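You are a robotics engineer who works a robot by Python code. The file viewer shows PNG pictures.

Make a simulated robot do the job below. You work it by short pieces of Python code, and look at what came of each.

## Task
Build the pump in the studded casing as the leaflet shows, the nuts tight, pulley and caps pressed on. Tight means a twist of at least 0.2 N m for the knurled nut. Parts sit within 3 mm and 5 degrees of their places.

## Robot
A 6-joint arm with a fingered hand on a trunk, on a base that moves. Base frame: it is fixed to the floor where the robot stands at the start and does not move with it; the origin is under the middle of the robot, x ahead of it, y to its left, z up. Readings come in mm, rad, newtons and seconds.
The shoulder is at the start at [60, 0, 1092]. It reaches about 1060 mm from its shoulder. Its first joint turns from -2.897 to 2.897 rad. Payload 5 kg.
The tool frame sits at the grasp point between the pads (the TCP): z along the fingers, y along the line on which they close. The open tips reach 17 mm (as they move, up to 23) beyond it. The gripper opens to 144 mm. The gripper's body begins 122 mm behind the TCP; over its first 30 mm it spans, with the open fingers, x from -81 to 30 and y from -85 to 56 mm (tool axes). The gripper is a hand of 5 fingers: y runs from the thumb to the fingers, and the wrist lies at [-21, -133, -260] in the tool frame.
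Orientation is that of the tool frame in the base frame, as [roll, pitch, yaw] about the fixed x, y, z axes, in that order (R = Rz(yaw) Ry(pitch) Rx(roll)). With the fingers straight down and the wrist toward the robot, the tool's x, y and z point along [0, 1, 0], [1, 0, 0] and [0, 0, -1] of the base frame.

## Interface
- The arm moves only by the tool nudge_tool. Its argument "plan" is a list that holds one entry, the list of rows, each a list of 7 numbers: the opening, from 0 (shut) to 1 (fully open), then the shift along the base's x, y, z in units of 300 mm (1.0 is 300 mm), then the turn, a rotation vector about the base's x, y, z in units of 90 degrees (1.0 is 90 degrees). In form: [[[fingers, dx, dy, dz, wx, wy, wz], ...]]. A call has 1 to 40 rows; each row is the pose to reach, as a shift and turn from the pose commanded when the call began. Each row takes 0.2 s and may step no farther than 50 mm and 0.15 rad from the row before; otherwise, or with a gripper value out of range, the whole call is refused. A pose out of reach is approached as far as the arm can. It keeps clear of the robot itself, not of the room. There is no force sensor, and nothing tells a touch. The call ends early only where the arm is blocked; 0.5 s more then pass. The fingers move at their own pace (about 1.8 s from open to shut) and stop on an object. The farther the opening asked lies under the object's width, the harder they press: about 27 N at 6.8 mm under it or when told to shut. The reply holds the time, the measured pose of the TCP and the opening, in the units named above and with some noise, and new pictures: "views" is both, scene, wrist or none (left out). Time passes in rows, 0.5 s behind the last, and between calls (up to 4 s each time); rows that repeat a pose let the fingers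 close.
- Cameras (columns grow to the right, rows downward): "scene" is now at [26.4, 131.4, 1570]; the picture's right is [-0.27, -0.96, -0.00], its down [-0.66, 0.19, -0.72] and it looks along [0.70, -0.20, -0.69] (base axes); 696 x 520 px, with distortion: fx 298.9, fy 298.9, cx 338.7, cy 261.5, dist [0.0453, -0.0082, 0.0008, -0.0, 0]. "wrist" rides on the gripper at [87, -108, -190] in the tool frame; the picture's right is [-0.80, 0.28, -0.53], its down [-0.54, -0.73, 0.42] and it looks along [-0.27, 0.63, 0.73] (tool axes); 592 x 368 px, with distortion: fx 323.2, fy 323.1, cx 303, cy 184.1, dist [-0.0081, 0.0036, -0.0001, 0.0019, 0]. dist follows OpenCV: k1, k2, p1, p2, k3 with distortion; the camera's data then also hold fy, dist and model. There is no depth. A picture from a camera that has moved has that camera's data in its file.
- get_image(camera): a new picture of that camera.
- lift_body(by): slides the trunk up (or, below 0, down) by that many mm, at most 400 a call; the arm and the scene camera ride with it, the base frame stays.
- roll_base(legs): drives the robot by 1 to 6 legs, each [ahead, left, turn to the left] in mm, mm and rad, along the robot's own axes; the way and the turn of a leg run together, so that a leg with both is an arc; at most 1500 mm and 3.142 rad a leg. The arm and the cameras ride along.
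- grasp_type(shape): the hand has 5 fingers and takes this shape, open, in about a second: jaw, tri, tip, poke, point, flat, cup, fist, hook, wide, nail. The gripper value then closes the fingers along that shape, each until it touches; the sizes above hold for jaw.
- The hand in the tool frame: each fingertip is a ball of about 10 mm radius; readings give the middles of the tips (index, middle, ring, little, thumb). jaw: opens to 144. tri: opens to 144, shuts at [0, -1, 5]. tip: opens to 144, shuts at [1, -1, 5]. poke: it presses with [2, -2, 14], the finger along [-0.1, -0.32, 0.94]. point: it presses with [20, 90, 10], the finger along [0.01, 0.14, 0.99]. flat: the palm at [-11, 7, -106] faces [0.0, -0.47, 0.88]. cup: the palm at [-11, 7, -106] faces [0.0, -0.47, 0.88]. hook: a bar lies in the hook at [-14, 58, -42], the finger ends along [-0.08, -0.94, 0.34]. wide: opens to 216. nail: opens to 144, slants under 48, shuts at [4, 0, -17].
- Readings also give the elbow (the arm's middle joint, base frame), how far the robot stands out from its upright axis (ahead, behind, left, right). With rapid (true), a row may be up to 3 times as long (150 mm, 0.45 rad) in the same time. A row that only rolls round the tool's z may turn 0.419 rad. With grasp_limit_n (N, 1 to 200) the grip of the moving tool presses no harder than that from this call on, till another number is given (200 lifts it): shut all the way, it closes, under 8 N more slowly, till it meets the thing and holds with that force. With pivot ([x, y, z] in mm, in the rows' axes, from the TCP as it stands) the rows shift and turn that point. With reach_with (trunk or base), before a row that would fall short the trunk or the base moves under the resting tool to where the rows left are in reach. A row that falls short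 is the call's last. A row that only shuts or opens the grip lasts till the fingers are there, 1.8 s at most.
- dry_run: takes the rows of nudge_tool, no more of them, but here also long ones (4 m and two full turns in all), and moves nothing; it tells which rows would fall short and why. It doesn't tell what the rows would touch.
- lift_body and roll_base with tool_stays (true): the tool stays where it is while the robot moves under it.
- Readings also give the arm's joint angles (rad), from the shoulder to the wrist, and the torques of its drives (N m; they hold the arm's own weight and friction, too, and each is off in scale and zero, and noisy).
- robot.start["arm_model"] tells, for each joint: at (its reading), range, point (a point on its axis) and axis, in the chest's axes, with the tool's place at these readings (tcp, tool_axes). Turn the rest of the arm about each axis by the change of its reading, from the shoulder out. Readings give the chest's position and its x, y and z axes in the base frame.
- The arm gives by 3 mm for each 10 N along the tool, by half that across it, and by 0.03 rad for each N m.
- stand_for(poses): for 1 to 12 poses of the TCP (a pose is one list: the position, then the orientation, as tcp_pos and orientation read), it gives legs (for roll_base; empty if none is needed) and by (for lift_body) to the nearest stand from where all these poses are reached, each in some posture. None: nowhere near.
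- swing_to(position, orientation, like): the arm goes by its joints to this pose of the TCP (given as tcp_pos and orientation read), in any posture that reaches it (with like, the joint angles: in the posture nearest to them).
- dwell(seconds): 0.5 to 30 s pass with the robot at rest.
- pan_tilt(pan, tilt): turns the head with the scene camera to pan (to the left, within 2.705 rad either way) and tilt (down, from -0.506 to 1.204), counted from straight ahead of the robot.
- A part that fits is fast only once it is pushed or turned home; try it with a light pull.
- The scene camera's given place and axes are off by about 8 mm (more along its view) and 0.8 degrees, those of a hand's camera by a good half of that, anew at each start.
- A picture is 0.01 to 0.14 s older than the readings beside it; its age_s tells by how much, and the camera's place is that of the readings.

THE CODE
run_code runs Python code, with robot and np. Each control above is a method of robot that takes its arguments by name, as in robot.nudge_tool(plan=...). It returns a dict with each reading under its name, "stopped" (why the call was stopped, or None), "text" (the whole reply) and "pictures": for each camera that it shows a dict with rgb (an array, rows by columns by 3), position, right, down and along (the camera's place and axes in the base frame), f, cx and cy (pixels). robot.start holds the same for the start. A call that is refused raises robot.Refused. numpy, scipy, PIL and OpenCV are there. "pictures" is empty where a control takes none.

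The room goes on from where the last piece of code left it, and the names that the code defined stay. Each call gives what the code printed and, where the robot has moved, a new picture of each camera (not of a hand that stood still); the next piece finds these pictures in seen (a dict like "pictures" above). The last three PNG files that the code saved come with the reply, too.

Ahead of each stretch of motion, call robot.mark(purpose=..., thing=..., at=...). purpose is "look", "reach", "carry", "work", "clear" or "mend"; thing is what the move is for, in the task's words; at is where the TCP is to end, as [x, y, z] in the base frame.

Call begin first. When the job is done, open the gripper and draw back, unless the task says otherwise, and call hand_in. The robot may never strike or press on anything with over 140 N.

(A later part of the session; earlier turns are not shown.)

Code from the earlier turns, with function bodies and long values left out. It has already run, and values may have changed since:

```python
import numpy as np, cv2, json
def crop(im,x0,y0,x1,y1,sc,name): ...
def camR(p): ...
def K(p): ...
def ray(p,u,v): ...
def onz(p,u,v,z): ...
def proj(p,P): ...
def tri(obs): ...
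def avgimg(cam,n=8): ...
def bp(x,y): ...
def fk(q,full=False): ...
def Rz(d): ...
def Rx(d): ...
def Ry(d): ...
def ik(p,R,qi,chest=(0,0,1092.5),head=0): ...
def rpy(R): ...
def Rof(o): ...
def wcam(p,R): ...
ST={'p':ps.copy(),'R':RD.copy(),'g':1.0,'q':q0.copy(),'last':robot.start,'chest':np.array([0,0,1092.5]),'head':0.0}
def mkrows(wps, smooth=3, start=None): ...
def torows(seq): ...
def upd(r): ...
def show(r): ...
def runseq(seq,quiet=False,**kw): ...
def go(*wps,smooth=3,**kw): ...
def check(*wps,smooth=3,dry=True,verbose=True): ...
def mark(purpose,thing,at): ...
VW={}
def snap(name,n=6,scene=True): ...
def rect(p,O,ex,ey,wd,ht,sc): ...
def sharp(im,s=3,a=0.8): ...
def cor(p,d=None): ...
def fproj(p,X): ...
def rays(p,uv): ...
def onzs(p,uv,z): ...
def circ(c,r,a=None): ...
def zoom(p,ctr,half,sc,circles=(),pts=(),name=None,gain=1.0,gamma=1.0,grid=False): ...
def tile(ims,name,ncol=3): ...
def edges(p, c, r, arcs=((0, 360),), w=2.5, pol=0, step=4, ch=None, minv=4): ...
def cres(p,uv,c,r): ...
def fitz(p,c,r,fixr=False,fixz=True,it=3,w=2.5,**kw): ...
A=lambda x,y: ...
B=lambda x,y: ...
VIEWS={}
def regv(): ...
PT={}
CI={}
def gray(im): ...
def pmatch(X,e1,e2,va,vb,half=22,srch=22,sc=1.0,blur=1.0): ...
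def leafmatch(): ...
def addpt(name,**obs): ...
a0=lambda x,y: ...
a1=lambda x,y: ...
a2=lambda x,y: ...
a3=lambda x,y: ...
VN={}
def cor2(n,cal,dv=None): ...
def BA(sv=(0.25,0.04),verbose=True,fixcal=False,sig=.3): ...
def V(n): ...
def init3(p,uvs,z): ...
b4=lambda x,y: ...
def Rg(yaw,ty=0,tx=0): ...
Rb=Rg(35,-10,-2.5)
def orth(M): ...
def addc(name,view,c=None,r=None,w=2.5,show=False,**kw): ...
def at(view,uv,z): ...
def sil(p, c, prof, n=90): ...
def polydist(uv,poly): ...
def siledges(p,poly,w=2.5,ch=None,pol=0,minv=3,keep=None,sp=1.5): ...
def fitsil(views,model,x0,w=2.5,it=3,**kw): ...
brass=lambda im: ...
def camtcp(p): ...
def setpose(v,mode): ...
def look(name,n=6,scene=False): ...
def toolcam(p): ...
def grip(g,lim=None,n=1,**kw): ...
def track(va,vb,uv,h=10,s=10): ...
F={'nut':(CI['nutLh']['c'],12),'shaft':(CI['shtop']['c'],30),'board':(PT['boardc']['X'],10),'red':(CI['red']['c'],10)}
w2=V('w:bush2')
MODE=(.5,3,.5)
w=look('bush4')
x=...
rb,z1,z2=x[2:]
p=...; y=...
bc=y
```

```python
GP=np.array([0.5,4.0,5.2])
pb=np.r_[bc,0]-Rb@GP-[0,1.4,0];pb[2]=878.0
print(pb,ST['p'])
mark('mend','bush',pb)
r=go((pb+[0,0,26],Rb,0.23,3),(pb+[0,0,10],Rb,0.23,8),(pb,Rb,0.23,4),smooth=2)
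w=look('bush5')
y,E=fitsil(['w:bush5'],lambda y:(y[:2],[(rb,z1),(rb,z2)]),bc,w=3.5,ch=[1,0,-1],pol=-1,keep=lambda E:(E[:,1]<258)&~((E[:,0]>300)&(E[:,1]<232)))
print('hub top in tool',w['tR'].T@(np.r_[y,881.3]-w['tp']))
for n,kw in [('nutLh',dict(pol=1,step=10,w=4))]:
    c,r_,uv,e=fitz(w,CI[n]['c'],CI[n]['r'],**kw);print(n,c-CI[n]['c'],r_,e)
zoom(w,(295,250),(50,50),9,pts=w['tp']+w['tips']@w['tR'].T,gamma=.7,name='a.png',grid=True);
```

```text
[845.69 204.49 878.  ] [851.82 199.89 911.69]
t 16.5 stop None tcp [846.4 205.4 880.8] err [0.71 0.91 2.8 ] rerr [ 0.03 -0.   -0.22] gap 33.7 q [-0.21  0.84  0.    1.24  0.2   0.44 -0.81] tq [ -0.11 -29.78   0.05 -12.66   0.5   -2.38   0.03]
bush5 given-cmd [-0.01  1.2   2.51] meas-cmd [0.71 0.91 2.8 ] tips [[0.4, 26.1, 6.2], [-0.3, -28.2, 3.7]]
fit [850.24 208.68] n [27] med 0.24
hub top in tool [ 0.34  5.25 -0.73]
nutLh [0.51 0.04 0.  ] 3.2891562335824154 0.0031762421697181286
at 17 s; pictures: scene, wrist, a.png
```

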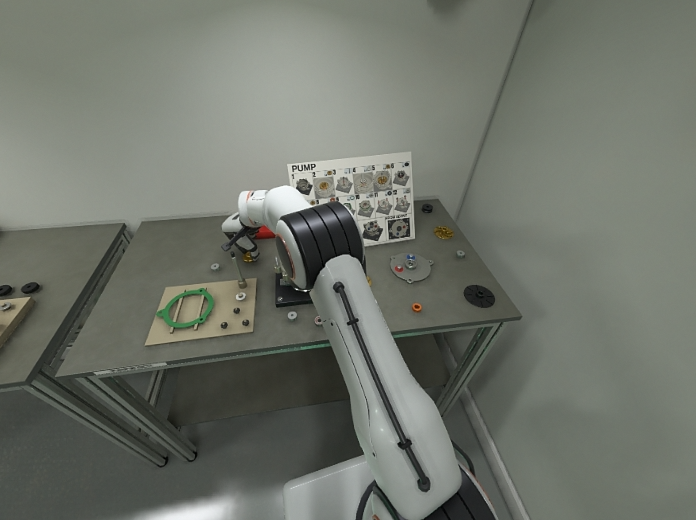

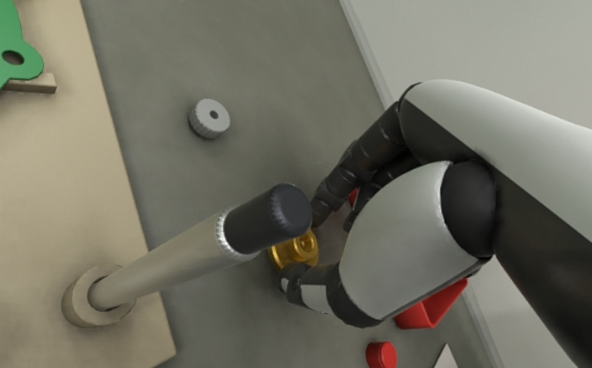

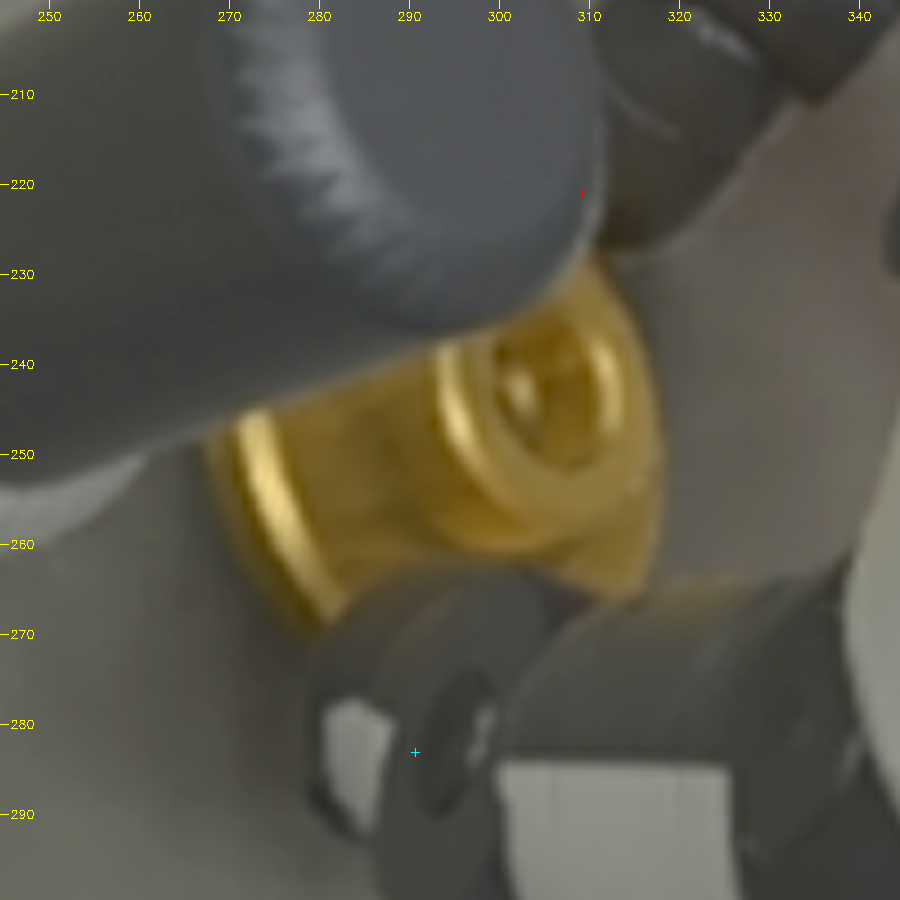

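```python
pb2=ST['p']+[0,0,18]
mark('mend','bush',pb2)
r=go((pb2,Rb,0.23,10),smooth=1)
r=robot.grasp_type(shape='nail');upd(r);ST['g']=1.0;print(r['fingertips'],r['finger_gap'])
r=grip(0.24);print(r['fingertips'])
w=look('bush6',scene=True)
tile([zoom(w,(330,235),(80,75),6,pts=w['tp']+w['tips']@w['tR'].T,gamma=.6,grid=True),zoom(V('s:bush6'),(243,238),(30,32),14,gamma=.7,pts=w['tp']+w['tips']@w['tR'].T)],'a.png')
```

```text
t 17.4 stop None tcp [846.7 206.  893.6] err [ 1.01  1.51 -2.4 ] rerr [ 0.02  0.2  -0.14] gap 32.4 q [-0.21  0.82  0.    1.23  0.17  0.47 -0.8 ] tq [  0.5  -32.05   0.18 -14.2    0.41  -2.56   0.06]
[[-0.1, 80.8, 3.7], [-13.2, -4.9, -67.4], [-36.4, -9.9, -79.6], [-51.5, -10.9, -86.7], [0.0, -82.6, 2.9]] 142.5
t 21.0 stop None tcp [846.6 205.7 893.6] err [ 0.91  1.21 -2.4 ] rerr [ 0.02  0.2  -0.14] gap 35.3 q [-0.21  0.82  0.    1.23  0.17  0.47 -0.8 ] tq [  0.27 -32.51   0.17 -14.2    0.53  -2.71   0.06]
[[2.9, 27.2, -15.8], [-12.1, -5.2, -67.8], [-35.3, -10.4, -78.8], [-51.0, -10.7, -87.6], [4.0, -28.3, -18.1]]
bush6 given-cmd [1.37 0.34 0.15] meas-cmd [ 0.91  1.21 -2.4 ] tips [[2.9, 27.2, -15.8], [4.0, -28.3, -18.1]]
at 21 s; pictures: scene, wrist, a.png
```

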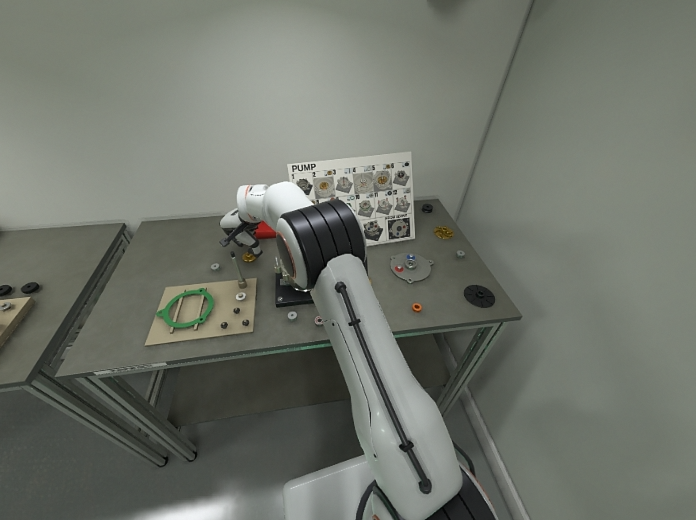

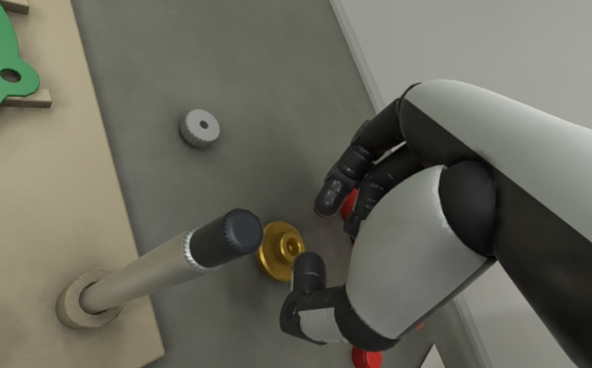

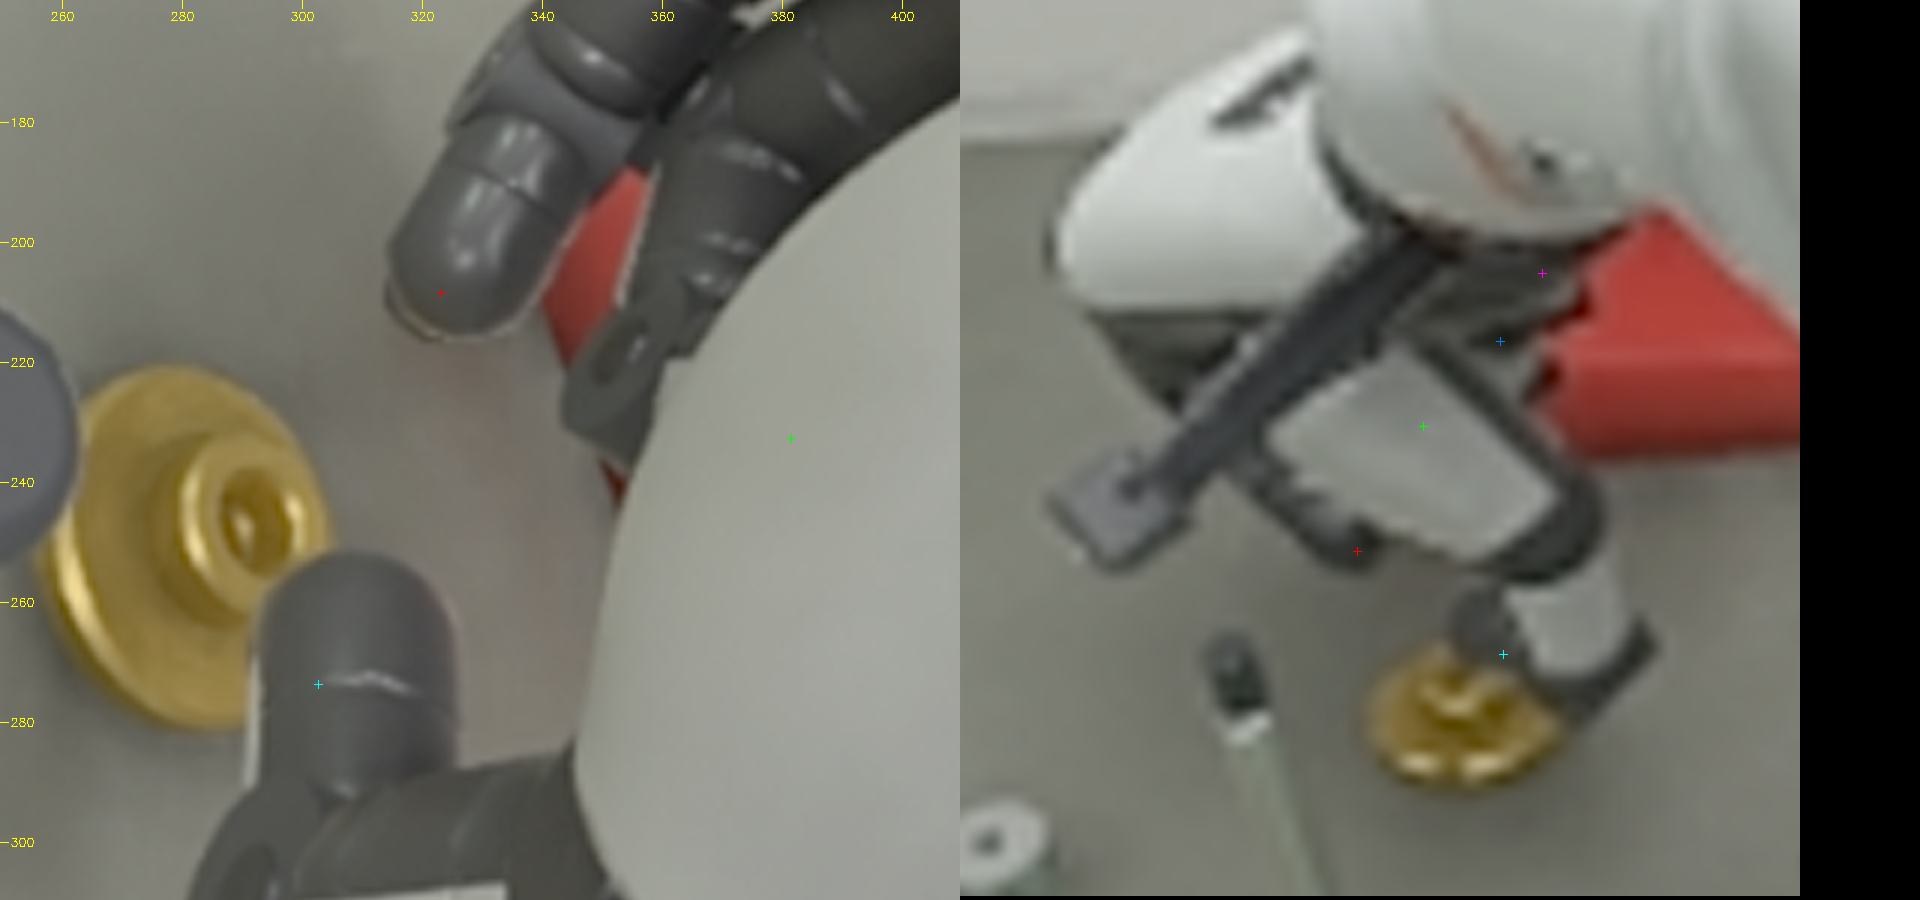

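```python
for n,kw in [('nutLh',dict(pol=1,step=10,w=4))]:
    c,r_,uv,e=fitz(w,CI[n]['c'],CI[n]['r'],**kw);print(n,c-CI[n]['c'],r_,e)
addc('nutLh','w:bush5',pol=1,step=10,w=4);addc('nutLh','w:bush6',pol=1,step=10,w=4);addc('nutL','w:bush5',pol=-1,arcs=((-110,140),),w=4);addc('nutL','w:bush6',pol=-1,arcs=((-110,140),),w=4)
addc('shtop','w:bush6',at('w:bush6',(244,231),CI['shtop']['c'][2]),3.7,pol=-1);addc('shtop','w:bush5',at('w:bush5',(294,204),CI['shtop']['c'][2]),3.7,pol=-1,w=5)
addc('red','w:bush5',pol=-1,ch=[1,0,0],w=3)
addpt('boardc',w_bush5=tuple(track('w:bush2','w:bush5',(161.2,353))),w_bush6=tuple(track('w:bush2','w:bush6',(161.2,353))))
BA(sv=(.7,.08),verbose=False)
for k in VW:
    if 'w:'+k in VN:
        p=V('w:'+k);q_=cor(VW[k]);d=p['position']-q_['position'];v=VW[k];T=v['tp']+d
        print(k,'true-cmd',T-v['cp'],'true-meas',T-v['tcp'],'true-given',T-camtcp(v['given'])[0])
x,E=fitsil(['w:bush1','w:cas1'],lambda x:(x[:2],[(x[2],x[3]),(x[2],x[4])]),[*PT['bush']['X'][:2],24,868,870],ch=[1,0,-1],pol=-1);rb,z1,z2=x[2:]
for vw,keep in [('w:bush3',lambda E:(E[:,1]<255)&~((E[:,0]>299)&(E[:,1]<234))),('w:bush6',lambda E:(E[:,0]>264)&~((E[:,0]>288)&(E[:,1]>249)))]:
    y,E=fitsil([vw],lambda y:(y[:2],[(rb,z1),(rb,z2)]),x[:2]+[2,1] if vw=='w:bush3' else bc,w=3.5,ch=[1,0,-1],pol=-1,keep=keep)
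    p=V(vw);print(vw,'hub top in tool',p['tR'].T@(np.r_[y,PT['bush']['X'][2]]-p['tp']),PT['bush']['X'][2])
```

```text
nutLh [-0.22 -0.37  0.  ] 3.2772232957012863 0.06110393231347146
nutLh w:bush5 [823.25 318.77 876.02] 3.29 36 0.0
nutLh w:bush6 [822.52 318.35 876.02] 3.28 36 0.06
nutL w:bush5 [823.03 318.66 876.16] 12.9 63 0.02
nutL w:bush6 [822.27 318.24 876.16] 12.86 63 0.11
shtop w:bush6 [ 718.7   236.01 1008.05] 3.75 65 0.17
shtop w:bush5 [ 719.63  236.08 1008.05] 4.72 35 0.28
red w:bush5 [880.91  94.49 880.52] 10.96 60 0.13
cost 312.6 1913 w [ 0.66  2.47 -8.6   0.26  0.08 -0.28] [1.81 1.64 2.49 0.13 0.12 0.14] 
s [  5.24 -10.38  13.81   0.2   -0.39  -0.38] [3.04 3.41 2.55 0.2  0.18 0.16]
0 true-cmd [-0.54  0.22  0.06] true-meas [-0.54  0.22  0.06] true-given [ 0.12 -0.3   0.78]
leaf1 true-cmd [-0.17  0.28 -0.61] true-meas [ 0.03 -0.22 -0.31] true-given [-0.06  0.85 -1.3 ]
cas1 true-cmd [0.93 0.92 1.35] true-meas [1.13 1.52 0.95] true-given [0.48 0.82 0.82]
bush1 true-cmd [ 0.94 -0.04  0.32] true-meas [-0.23 -0.66 -0.89] true-given [ 0.9  -1.05  0.54]
bush2 true-cmd [-0.08  0.72  0.7 ] true-meas [ 0.25 -0.39 -0.22] true-given [ 0.03 -0.45 -0.66]
bush3 true-cmd [-0.36  0.66  1.64] true-meas [-0.14 -0.45  0.62] true-given [-0.24  0.9  -0.35]
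bush4 true-cmd [ 0.54  1.04 -0.31] true-meas [ 0.46 -0.77  0.48] true-given [ 1.48 -0.85  0.35]
bush5 true-cmd [0.34 0.76 1.41] true-meas [-0.37 -0.15 -1.39] true-given [ 0.35 -0.44 -1.11]
bush6 true-cmd [ 0.38  1.02 -1.42] true-meas [-0.53 -0.19  0.98] true-given [-0.99  0.68 -1.57]
fit [852.39 200.59  23.78 869.81 871.4 ] n [109, 75] med 0.12
fit [855.05 201.87] n [56] med 0.36
w:bush3 hub top in tool [-1.09  3.5  -0.54] 883.5541753890587
fit [848.55 206.67] n [56] med 0.13
w:bush6 hub top in tool [ 1.71  1.9  10.62] 883.5541753890587
at 21 s; pictures: none, as the robot has not moved
```

```python
import time
del CI['shtop']['obs']['w:bush5']
MODE=(1,1.5,.8)
for v in VW.values(): setpose(v,MODE)
BA(sv=(.5,.07),verbose=False)
x,E=fitsil(['w:bush1','w:cas1'],lambda x:(x[:2],[(x[2],x[3]),(x[2],x[4])]),[*PT['bush']['X'][:2],24,868,870],ch=[1,0,-1],pol=-1);rb,z1,z2=x[2:]
for vw,keep in [('w:bush3',lambda E:(E[:,1]<255)&~((E[:,0]>299)&(E[:,1]<234))),('w:bush6',lambda E:(E[:,0]>264)&~((E[:,0]>288)&(E[:,1]>249)))]:
    y,E=fitsil([vw],lambda y:(y[:2],[(rb,z1),(rb,z2)]),x[:2]+[2,1] if vw=='w:bush3' else bc,w=3.5,ch=[1,0,-1],pol=-1,keep=keep)
    p=V(vw);h=p['tR'].T@(np.r_[y,PT['bush']['X'][2]]-p['tp']);print(vw,'hub top in tool',h,PT['bush']['X'][2])
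    if vw=='w:bush3': YOFF=h[1]
bc=y
Rb=Rg(50);GN=np.array([3.8,YOFF-0.8,-17])
pb=np.r_[bc,0]-Rb@GN-[0.2,0.8,0];pb[2]=858.5;print(pb,ST['p'])
Q=check((pb+[0,0,15],Rb,0.24,12),(pb,Rb,0.24,5),smooth=2)
```

```text
cost 161.9 1878 w [-0.97  1.95 -8.51  0.34 -0.   -0.14] [1.71 1.44 2.22 0.12 0.11 0.12] 
s [ 4.68 -9.   13.9   0.17 -0.4  -0.26] [2.95 3.37 2.31 0.2  0.18 0.15]
fit [851.89 201.06  23.8  868.9  870.46] n [109, 75] med 0.13
fit [854.54 202.34] n [56] med 0.31
w:bush3 hub top in tool [0.09 3.49 0.32] 882.5627065710806
fit [847.94 207.27] n [55] med 0.13
w:bush6 hub top in tool [ 3.07  1.85 12.14] 882.5627065710806
[848.93 201.97 858.5 ] [845.69 204.49 896.  ]
rows 7 maxerr 0.0 qend [-0.12  1.05  0.    0.9   0.38  0.92 -1.35] min|q6| 0.53 maxdq [0.03 0.08 0.   0.13 0.09 0.17 0.2 ]
every row is in reach
fingertips at the last pose, as now bent (base frame): [[864.0, 225.0, 874.0], [855.0, 191.0, 925.0], [869.0, 172.0, 937.0], [881.0, 161.0, 946.0], [828.0, 183.0, 876.0]]
at 21 s; pictures: scene, wrist
```

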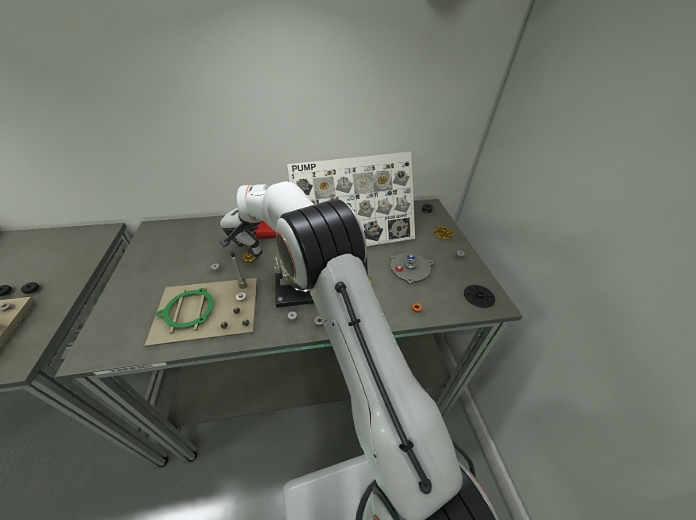

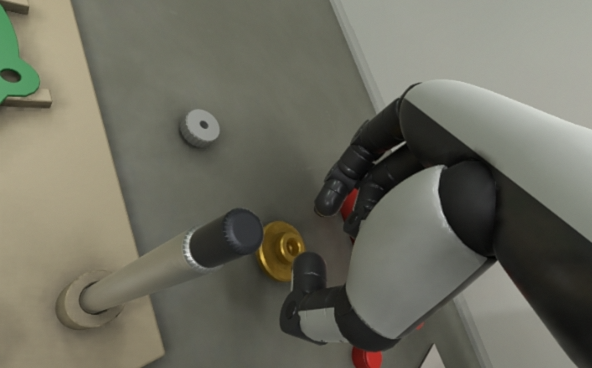

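```python
mark('mend','bush',pb)
r=go((pb+[0,0,18],Rb,0.24,10,0.1),(pb,Rb,0.24,5),smooth=2)
w=look('bush7')
addc('nutLh','w:bush7',pol=1,step=10,w=4);print(CI['nutLh']['c'])
cs=[([*bc,z1],rb),([*bc,z2],rb),([*bc,882],12)]
zoom(w,(310,235),(70,65),8,pts=w['tp']+w['tips']@w['tR'].T,circles=cs,gamma=.7,name='a.png',grid=True);
```

```text
t 23.3 stop None tcp [848.8 203.9 861.8] err [-0.13  1.93  3.3 ] rerr [ 0.03 -0.02 -0.08] gap 35.2 q [-0.12  1.05  0.    0.89  0.37  0.93 -1.34] tq [  0.49 -30.66   0.18 -11.74   1.    -1.24  -0.13]
bush7 given-cmd [-0.08  2.42  3.28] meas-cmd [-0.13  1.93  3.3 ] tips [[3.9, 26.6, -17.0], [3.1, -29.1, -18.6]]
nutLh w:bush7 [821.29 317.99 877.88] 3.21 36 0.01
[821.73 317.24 877.88]
at 23 s; pictures: scene, wrist, a.png
```

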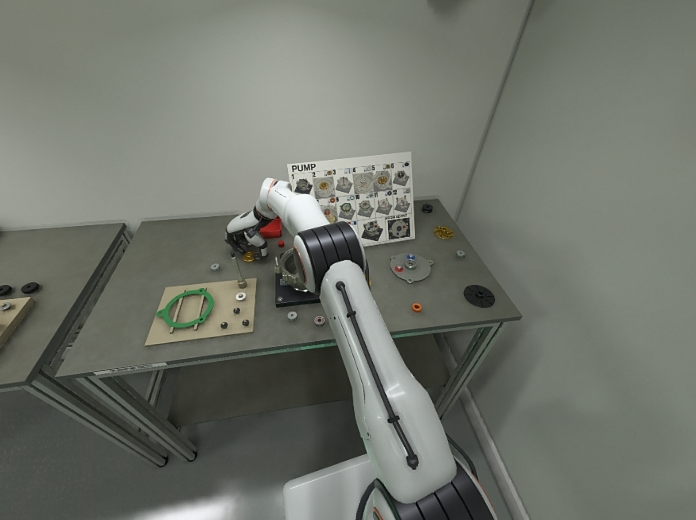

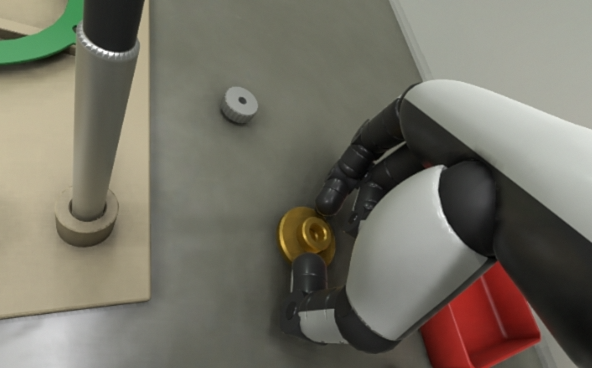

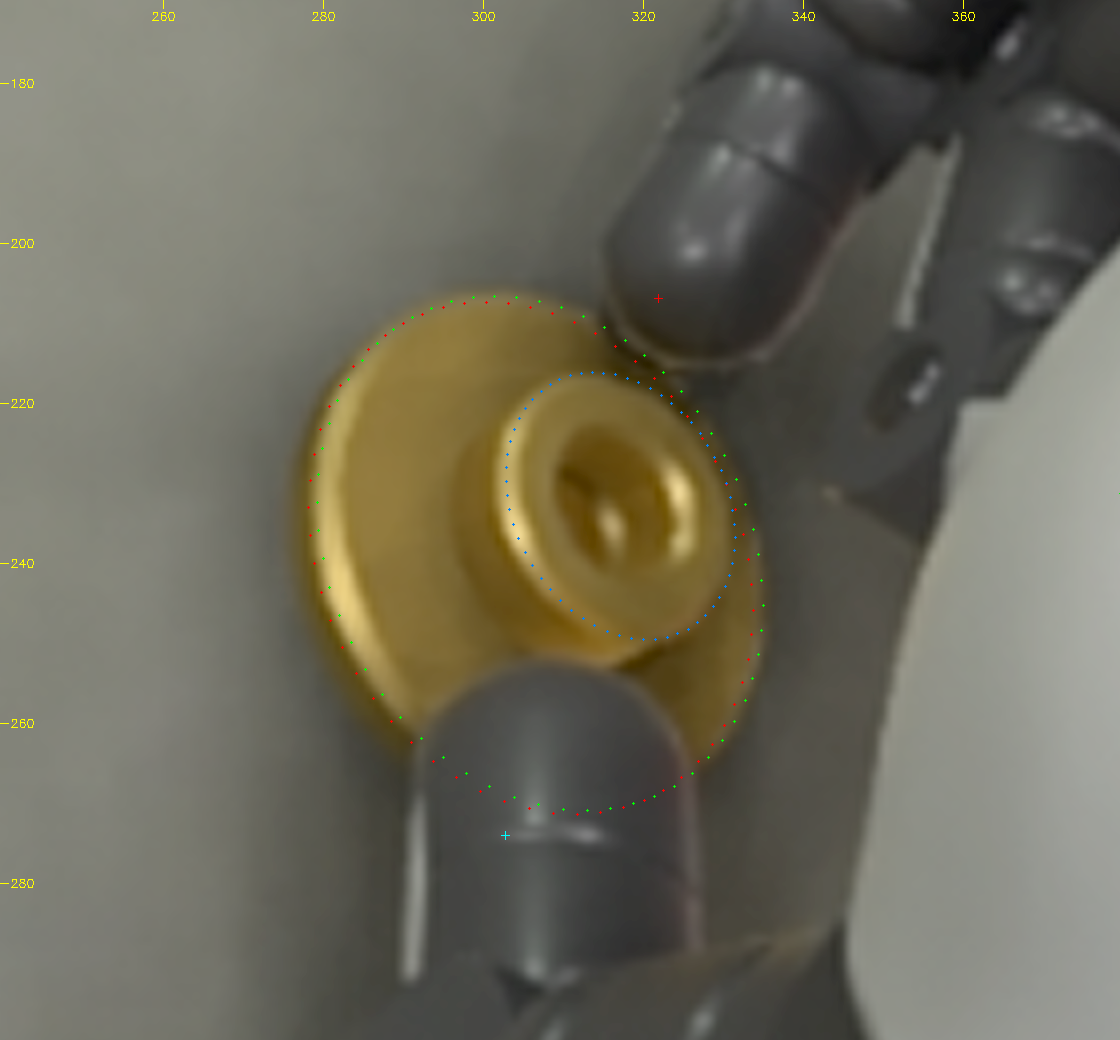

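```python
r=grip(0.0,6);print(r['fingertips'])
w=look('bush8')
zoom(w,(310,235),(55,50),9,pts=w['tp']+w['tips']@w['tR'].T,circles=cs,gamma=.7,name='a.png',grid=True);
```

```text
t 24.0 stop None tcp [849.5 203.6 861.4] err [0.57 1.63 2.9 ] rerr [ 0.11 -0.1  -0.08] gap 25.0 q [-0.12  1.05  0.    0.89  0.37  0.93 -1.34] tq [  0.74 -30.13   0.14 -11.19   0.55  -0.55  -0.06]
[[3.9, 21.4, -17.0], [-12.3, -5.9, -67.0], [-34.4, -9.8, -78.0], [-52.0, -12.0, -88.1], [2.5, -22.9, -18.2]]
bush8 given-cmd [0.68 2.95 3.6 ] meas-cmd [0.57 1.63 2.9 ] tips [[3.9, 21.4, -17.0], [2.5, -22.9, -18.2]]
at 24 s; pictures: scene, wrist, a.png
```

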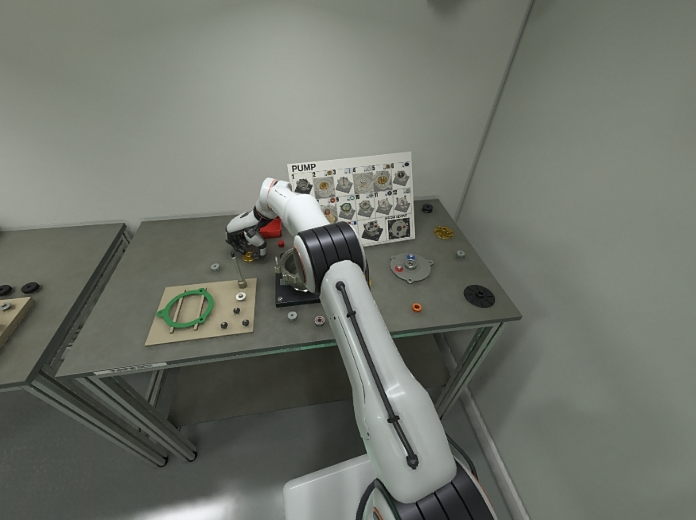

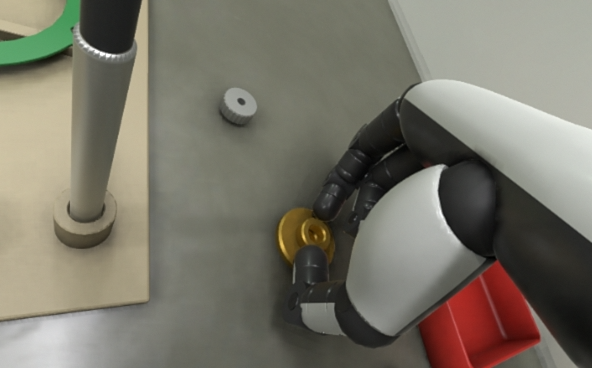

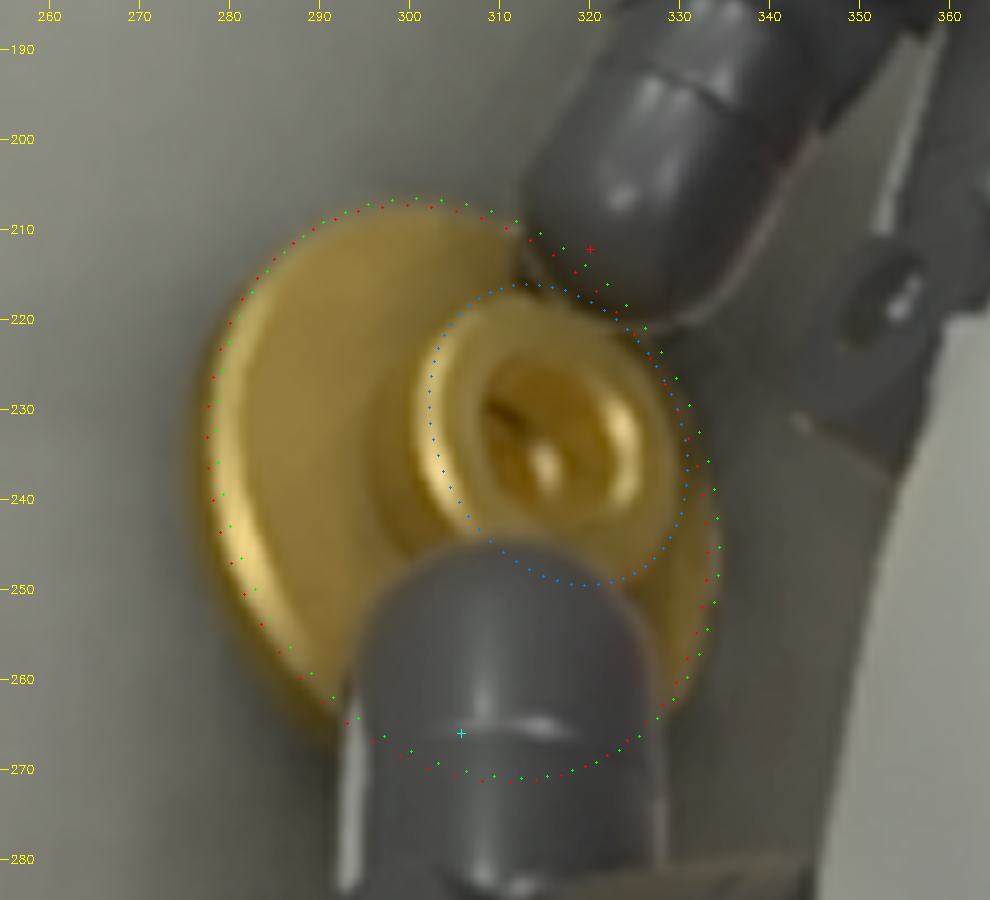

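```python
mark('carry','bush',[674,47,945])
p=ST['p'].copy()
r=go((p+[0,0,8],None,0,5),(p+[0,0,32],None,0,8),smooth=2);print(r['fingertips'])
w=look('bush9')
tile([zoom(V('w:bush8'),(310,235),(50,50),9,gamma=.7,grid=True),zoom(w,(310,235),(50,50),9,gamma=.7,grid=True)],'a.png')
```

```text
t 25.7 stop None tcp [849.1 203.1 891. ] err [0.17 1.13 0.5 ] rerr [-0.06 -0.02  0.03] gap 3.7 q [-0.12  1.01  0.    0.88  0.33  0.97 -1.32] tq [  0.16 -34.26   0.27 -14.29   1.59  -0.6    0.03]
[[5.1, 10.9, -16.2], [-11.8, -5.0, -68.3], [-35.0, -10.2, -79.0], [-52.0, -12.0, -88.1], [2.8, -12.7, -18.1]]
bush9 given-cmd [0.67 1.91 0.1 ] meas-cmd [0.17 1.13 0.5 ] tips [[5.1, 10.9, -16.2], [2.8, -12.7, -18.1]]
at 26 s; pictures: scene, wrist, a.png
```

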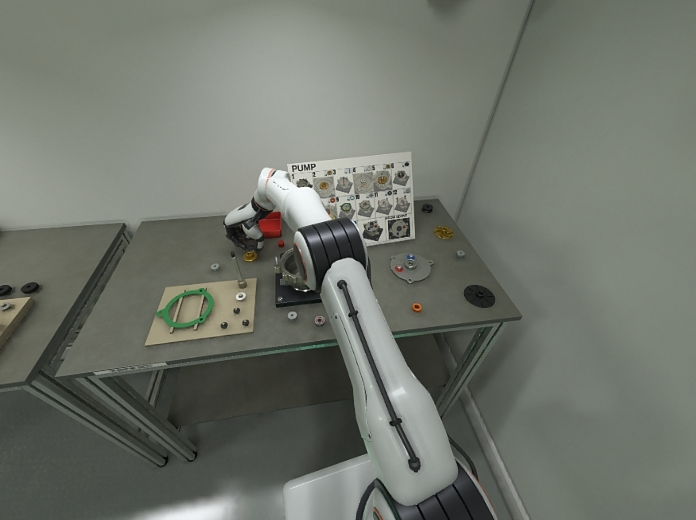

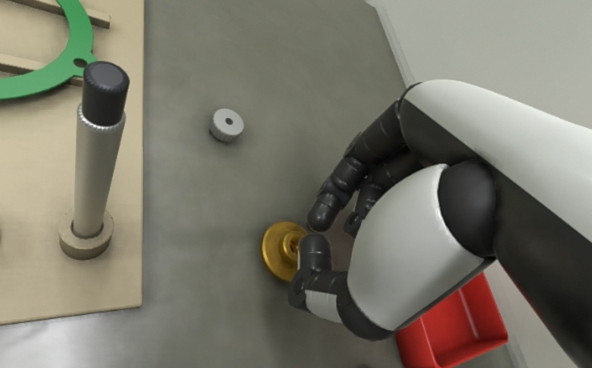

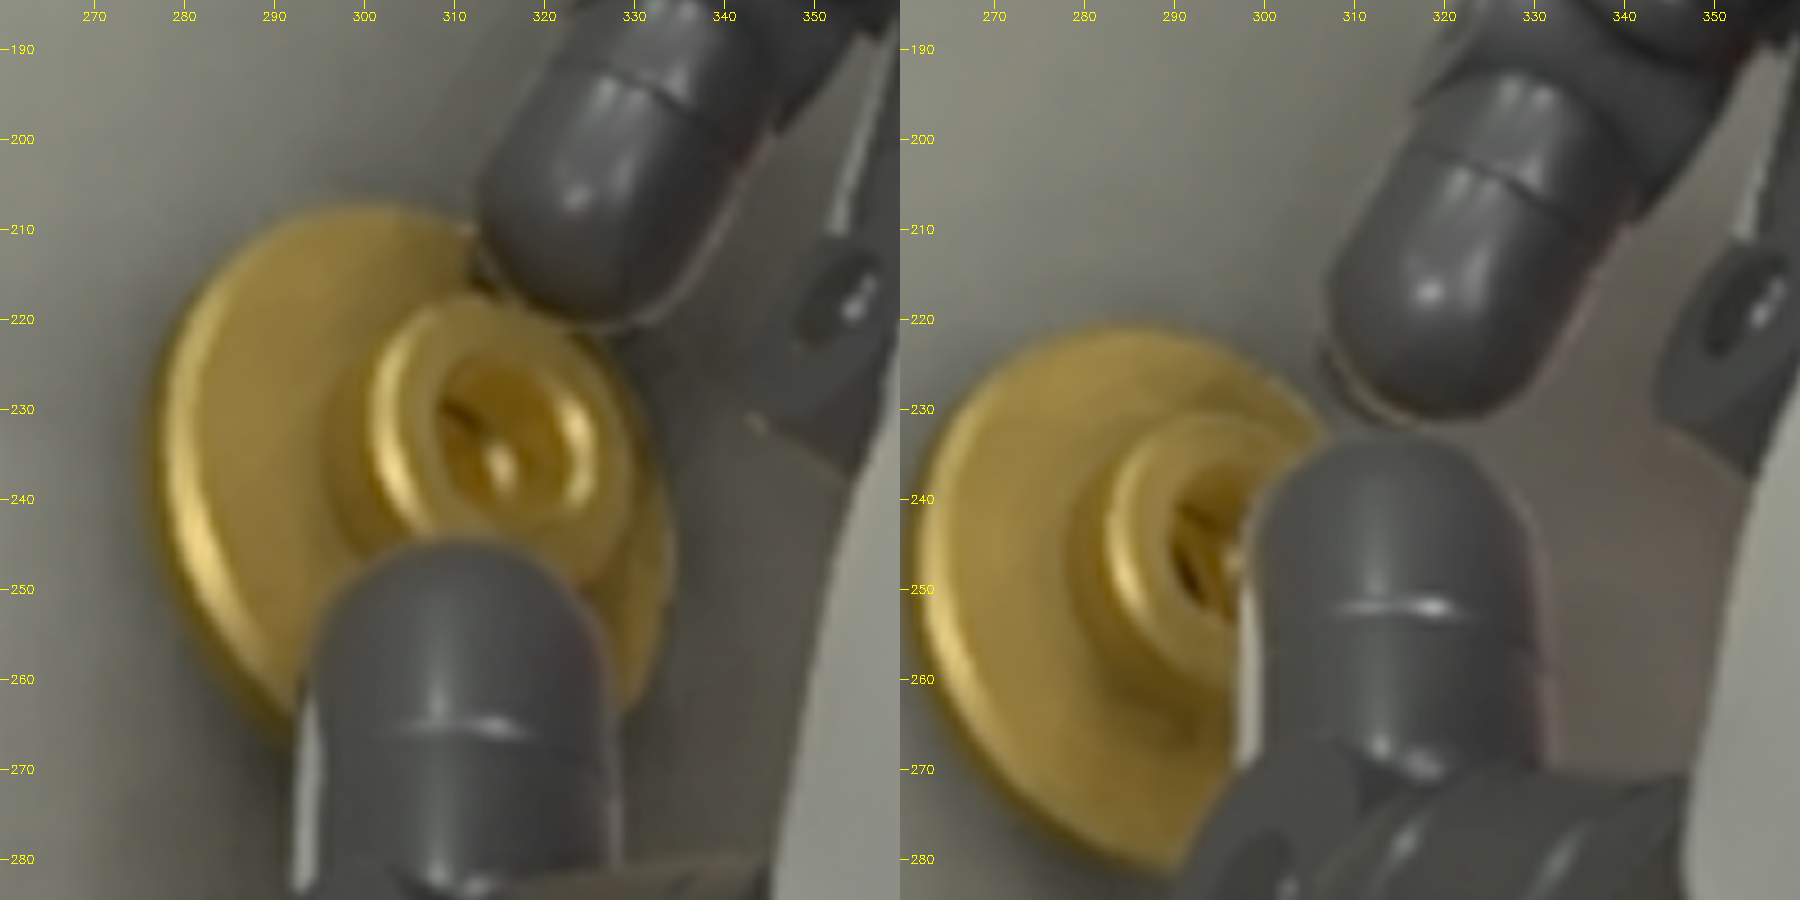

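```python
for vw in ['w:bush8','w:bush9']: addc('nutLh',vw,pol=1,step=10,w=4)
addc('shtop','w:bush9',at('w:bush9',(106,75),CI['shtop']['c'][2]),3.7,pol=-1,w=4)
addpt('boardc',w_bush7=(149.3,299.5));addpt('boardc',w_bush8=tuple(track('w:bush7','w:bush8',(149.3,299.5))),w_bush9=tuple(track('w:bush7','w:bush9',(149.3,299.5))))
BA(sv=(.5,.07),verbose=False)
x,E=fitsil(['w:bush1','w:cas1'],lambda x:(x[:2],[(x[2],x[3]),(x[2],x[4])]),[*PT['bush']['X'][:2],24,868,870],ch=[1,0,-1],pol=-1);rb,z1,z2=x[2:];zt=PT['bush']['X'][2]
for vw,keep in [('w:bush6',lambda E:(E[:,0]>264)&~((E[:,0]>288)&(E[:,1]>249))),('w:bush7',lambda E:(E[:,0]<312)&(E[:,1]<262)|(E[:,0]>330)),('w:bush8',lambda E:(E[:,0]<310)&(E[:,1]<262)|(E[:,0]>330)),('w:bush9',lambda E:(E[:,0]<305)&(E[:,1]<232)|(E[:,0]<288))]:
    y,E=fitsil([vw],lambda y:(y[:2],[(rb,z1),(rb,z2)]),bc,w=3.5,ch=[1,0,-1],pol=-1,keep=keep)
    p=V(vw);h=p['tR'].T@(np.r_[y,zt]-p['tp']);print(vw,'hub top in tool',h,zt,VN[vw])
    if vw=='w:bush7': y7=y
bc=y
print([(n,CI[n]['c']) for n in CI])
x,E=fitsil(['w:bush1','w:cas1','w:bush4','w:bush2'],lambda x:(x[:2],[(x[2],x[3]),(x[2],x[4])]),[*CI['red']['c'][:2],10.4,866,882],ch=[1,-1,0],pol=-1)
p=V('w:bush7');zoom(p,(308,235),(36,36),16,circles=[([*y7,zt],12),([*y7,zt-9],12),([*y7,z2-4],24),([*y7,zt],7)],gamma=.8,name='a.png');
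```

```text
nutLh w:bush8 [820.62 316.94 877.88] 3.15 36 0.02
nutLh w:bush9 [822.46 318.47 877.88] 3.27 36 0.03
shtop w:bush9 [ 717.94  237.2  1009.89] 3.48 73 0.12
cost 193.3 2083 w [-2.    1.94 -8.89  0.28 -0.02 -0.08] [1.19 1.14 1.21 0.09 0.1  0.09] 
s [ 4.08 -7.72 13.96  0.13 -0.4  -0.21] [2.79 3.24 1.88 0.19 0.17 0.12]
fit [850.48 201.78  23.7  869.21 870.9 ] n [109, 75] med 0.12
fit [846.53 207.98] n [57] med 0.13
w:bush6 hub top in tool [ 4.36  1.12 11.47] 882.9680606390627 [-0.84  0.06  0.19 -0.03 -0.1  -0.05]
fit [847.29 207.85] n [78] med 0.26
w:bush7 hub top in tool [  3.96   2.29 -21.97] 882.9680606390627 [ 0.23  0.04  0.27  0.   -0.01  0.02]
fit [847.41 207.87] n [77] med 0.25
w:bush8 hub top in tool [  4.29   2.05 -22.05] 882.9680606390627 [ 0.4  -0.53  0.06 -0.03 -0.04 -0.04]
fit [847.6  205.65] n [71] med 0.24
w:bush9 hub top in tool [2.9  0.95 7.79] 882.9680606390627 [-0.56  0.91 -0.45 -0.05  0.02 -0.01]
[('nutL', array([819.48, 316.98, 879.25])), ('nutLh', array([819.61, 317.03, 879.19])), ('shtop', array([ 715.92,  235.66, 1010.33])), ('red', array([878.68,  94.62, 881.64]))]
fit [879.67  94.68  10.05 865.03 881.04] n [43, 38, 44, 46] med 0.13
at 26 s; pictures: a.png
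```

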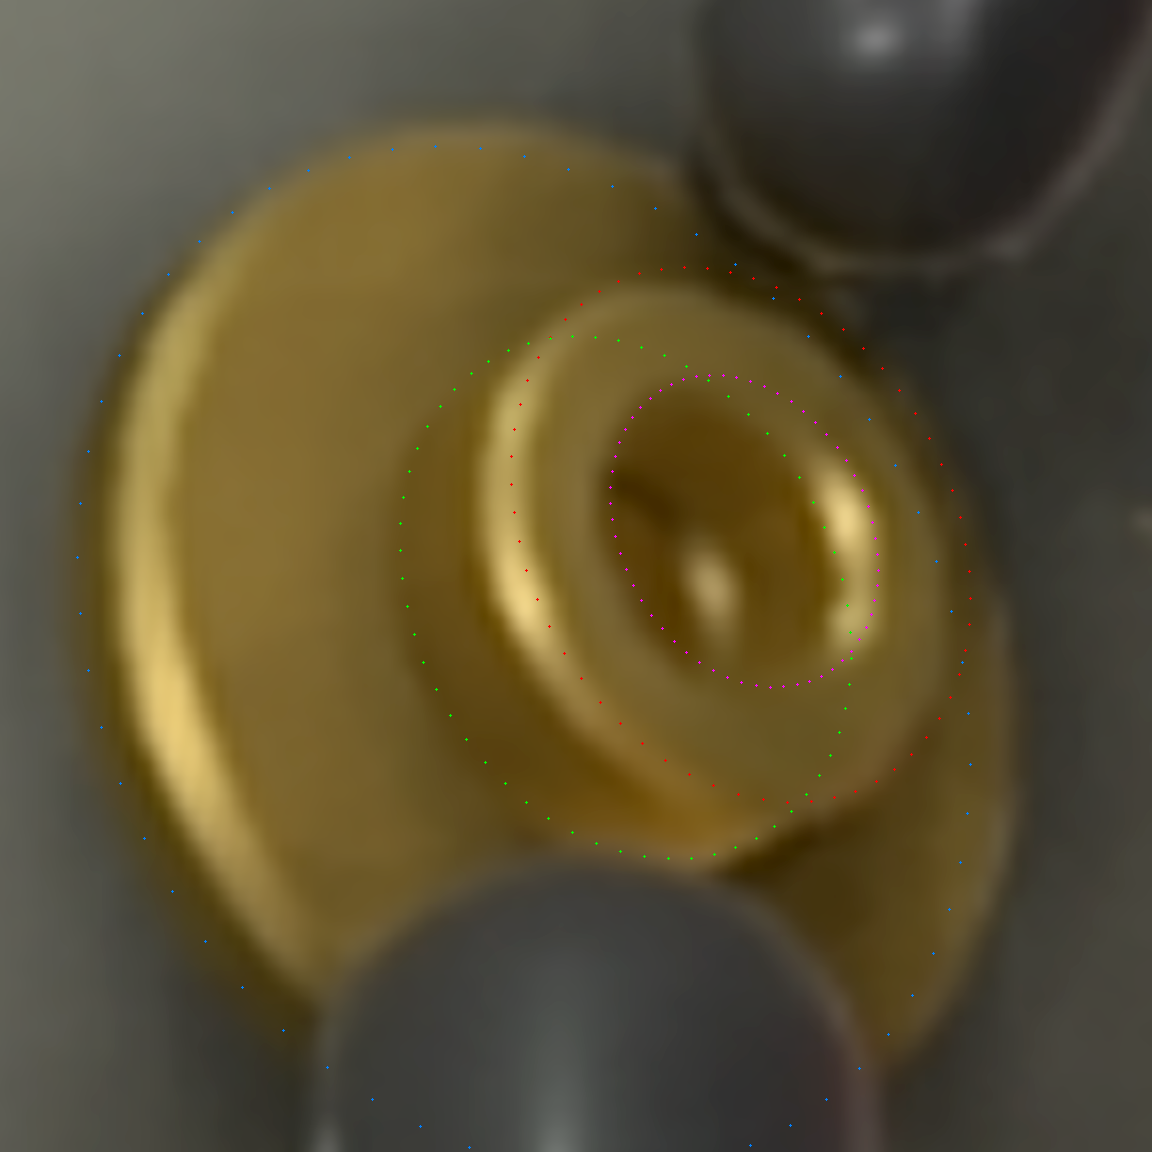

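```python
GN=np.array([3.4,2.0,-17])
pb=np.r_[bc,0]-Rb@GN-[0.2,1.6,0];pb[2]=857.0;print(pb,ST['p'])
mark('mend','bush',pb)
r=go((pb+[0,0,29],Rb,0.22,2),(pb+[0,0,12],Rb,0.22,9),(pb,Rb,0.22,5),smooth=2);print(r['fingertips'])
w=look('bush10',3)
r=grip(0.0,18,n=2);print(r['fingertips'])
w=look('bush11',3)
mark('carry','bush',[674,47,945])
r=go((pb+[0,0,10],None,0,4),smooth=1);print(r['fingertips'])
w=look('bush12',3)
tile([zoom(V('w:bush%d'%k),(310,235),(36,40),9,gamma=.7,grid=True) for k in (10,11,12)],'a.png')
```

```text
[848.72 200.33 857.  ] [848.93 201.97 890.5 ]
t 28.2 stop None tcp [850.6 202.3 862.2] err [1.88 1.97 5.2 ] rerr [ 0.24 -0.13 -0.08] gap 31.3 q [-0.12  1.05  0.    0.89  0.38  0.93 -1.35] tq [  1.11 -29.1    0.19 -11.36   0.6   -0.76  -0.17]
[[2.6, 26.3, -17.7], [-11.6, -4.1, -67.1], [-36.0, -10.0, -78.6], [-52.0, -12.0, -88.1], [2.7, -27.4, -18.2]]
bush10 given-cmd [1.55 0.66 4.87] meas-cmd [1.88 1.97 5.2 ] tips [[2.6, 26.3, -17.7], [2.7, -27.4, -18.2]]
t 29.1 stop None tcp [851.  202.2 862.1] err [2.28 1.87 5.1 ] rerr [ 0.24 -0.13 -0.08] gap 21.0 q [-0.12  1.05  0.    0.89  0.37  0.93 -1.35] tq [  0.83 -29.55   0.17 -10.97   0.4   -0.35  -0.1 ]
[[3.8, 18.0, -16.9], [-11.6, -4.1, -67.1], [-36.0, -10.0, -78.6], [-52.0, -12.0, -88.1], [2.7, -24.0, -18.2]]
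bush11 given-cmd [1.99 0.43 4.79] meas-cmd [2.28 1.87 5.1 ] tips [[3.8, 18.0, -16.9], [2.7, -24.0, -18.2]]
t 30.2 stop None tcp [847.6 200.3 865.9] err [-1.12 -0.03 -1.1 ] rerr [-0.16  0.13 -0.08] gap 15.4 q [-0.12  1.04  0.    0.9   0.36  0.94 -1.34] tq [  0.11 -34.67   0.2  -14.69   1.73  -0.57   0.03]
[[4.5, 17.2, -16.2], [-12.2, -5.0, -82.3], [-34.6, -7.7, -90.7], [-52.2, -8.4, -99.1], [2.5, -20.3, -18.8]]
bush12 given-cmd [-0.37  0.76 -0.75] meas-cmd [-1.12 -0.03 -1.1 ] tips [[4.5, 17.2, -16.2], [2.5, -20.3, -18.8]]
at 30 s; pictures: scene, wrist, a.png
```

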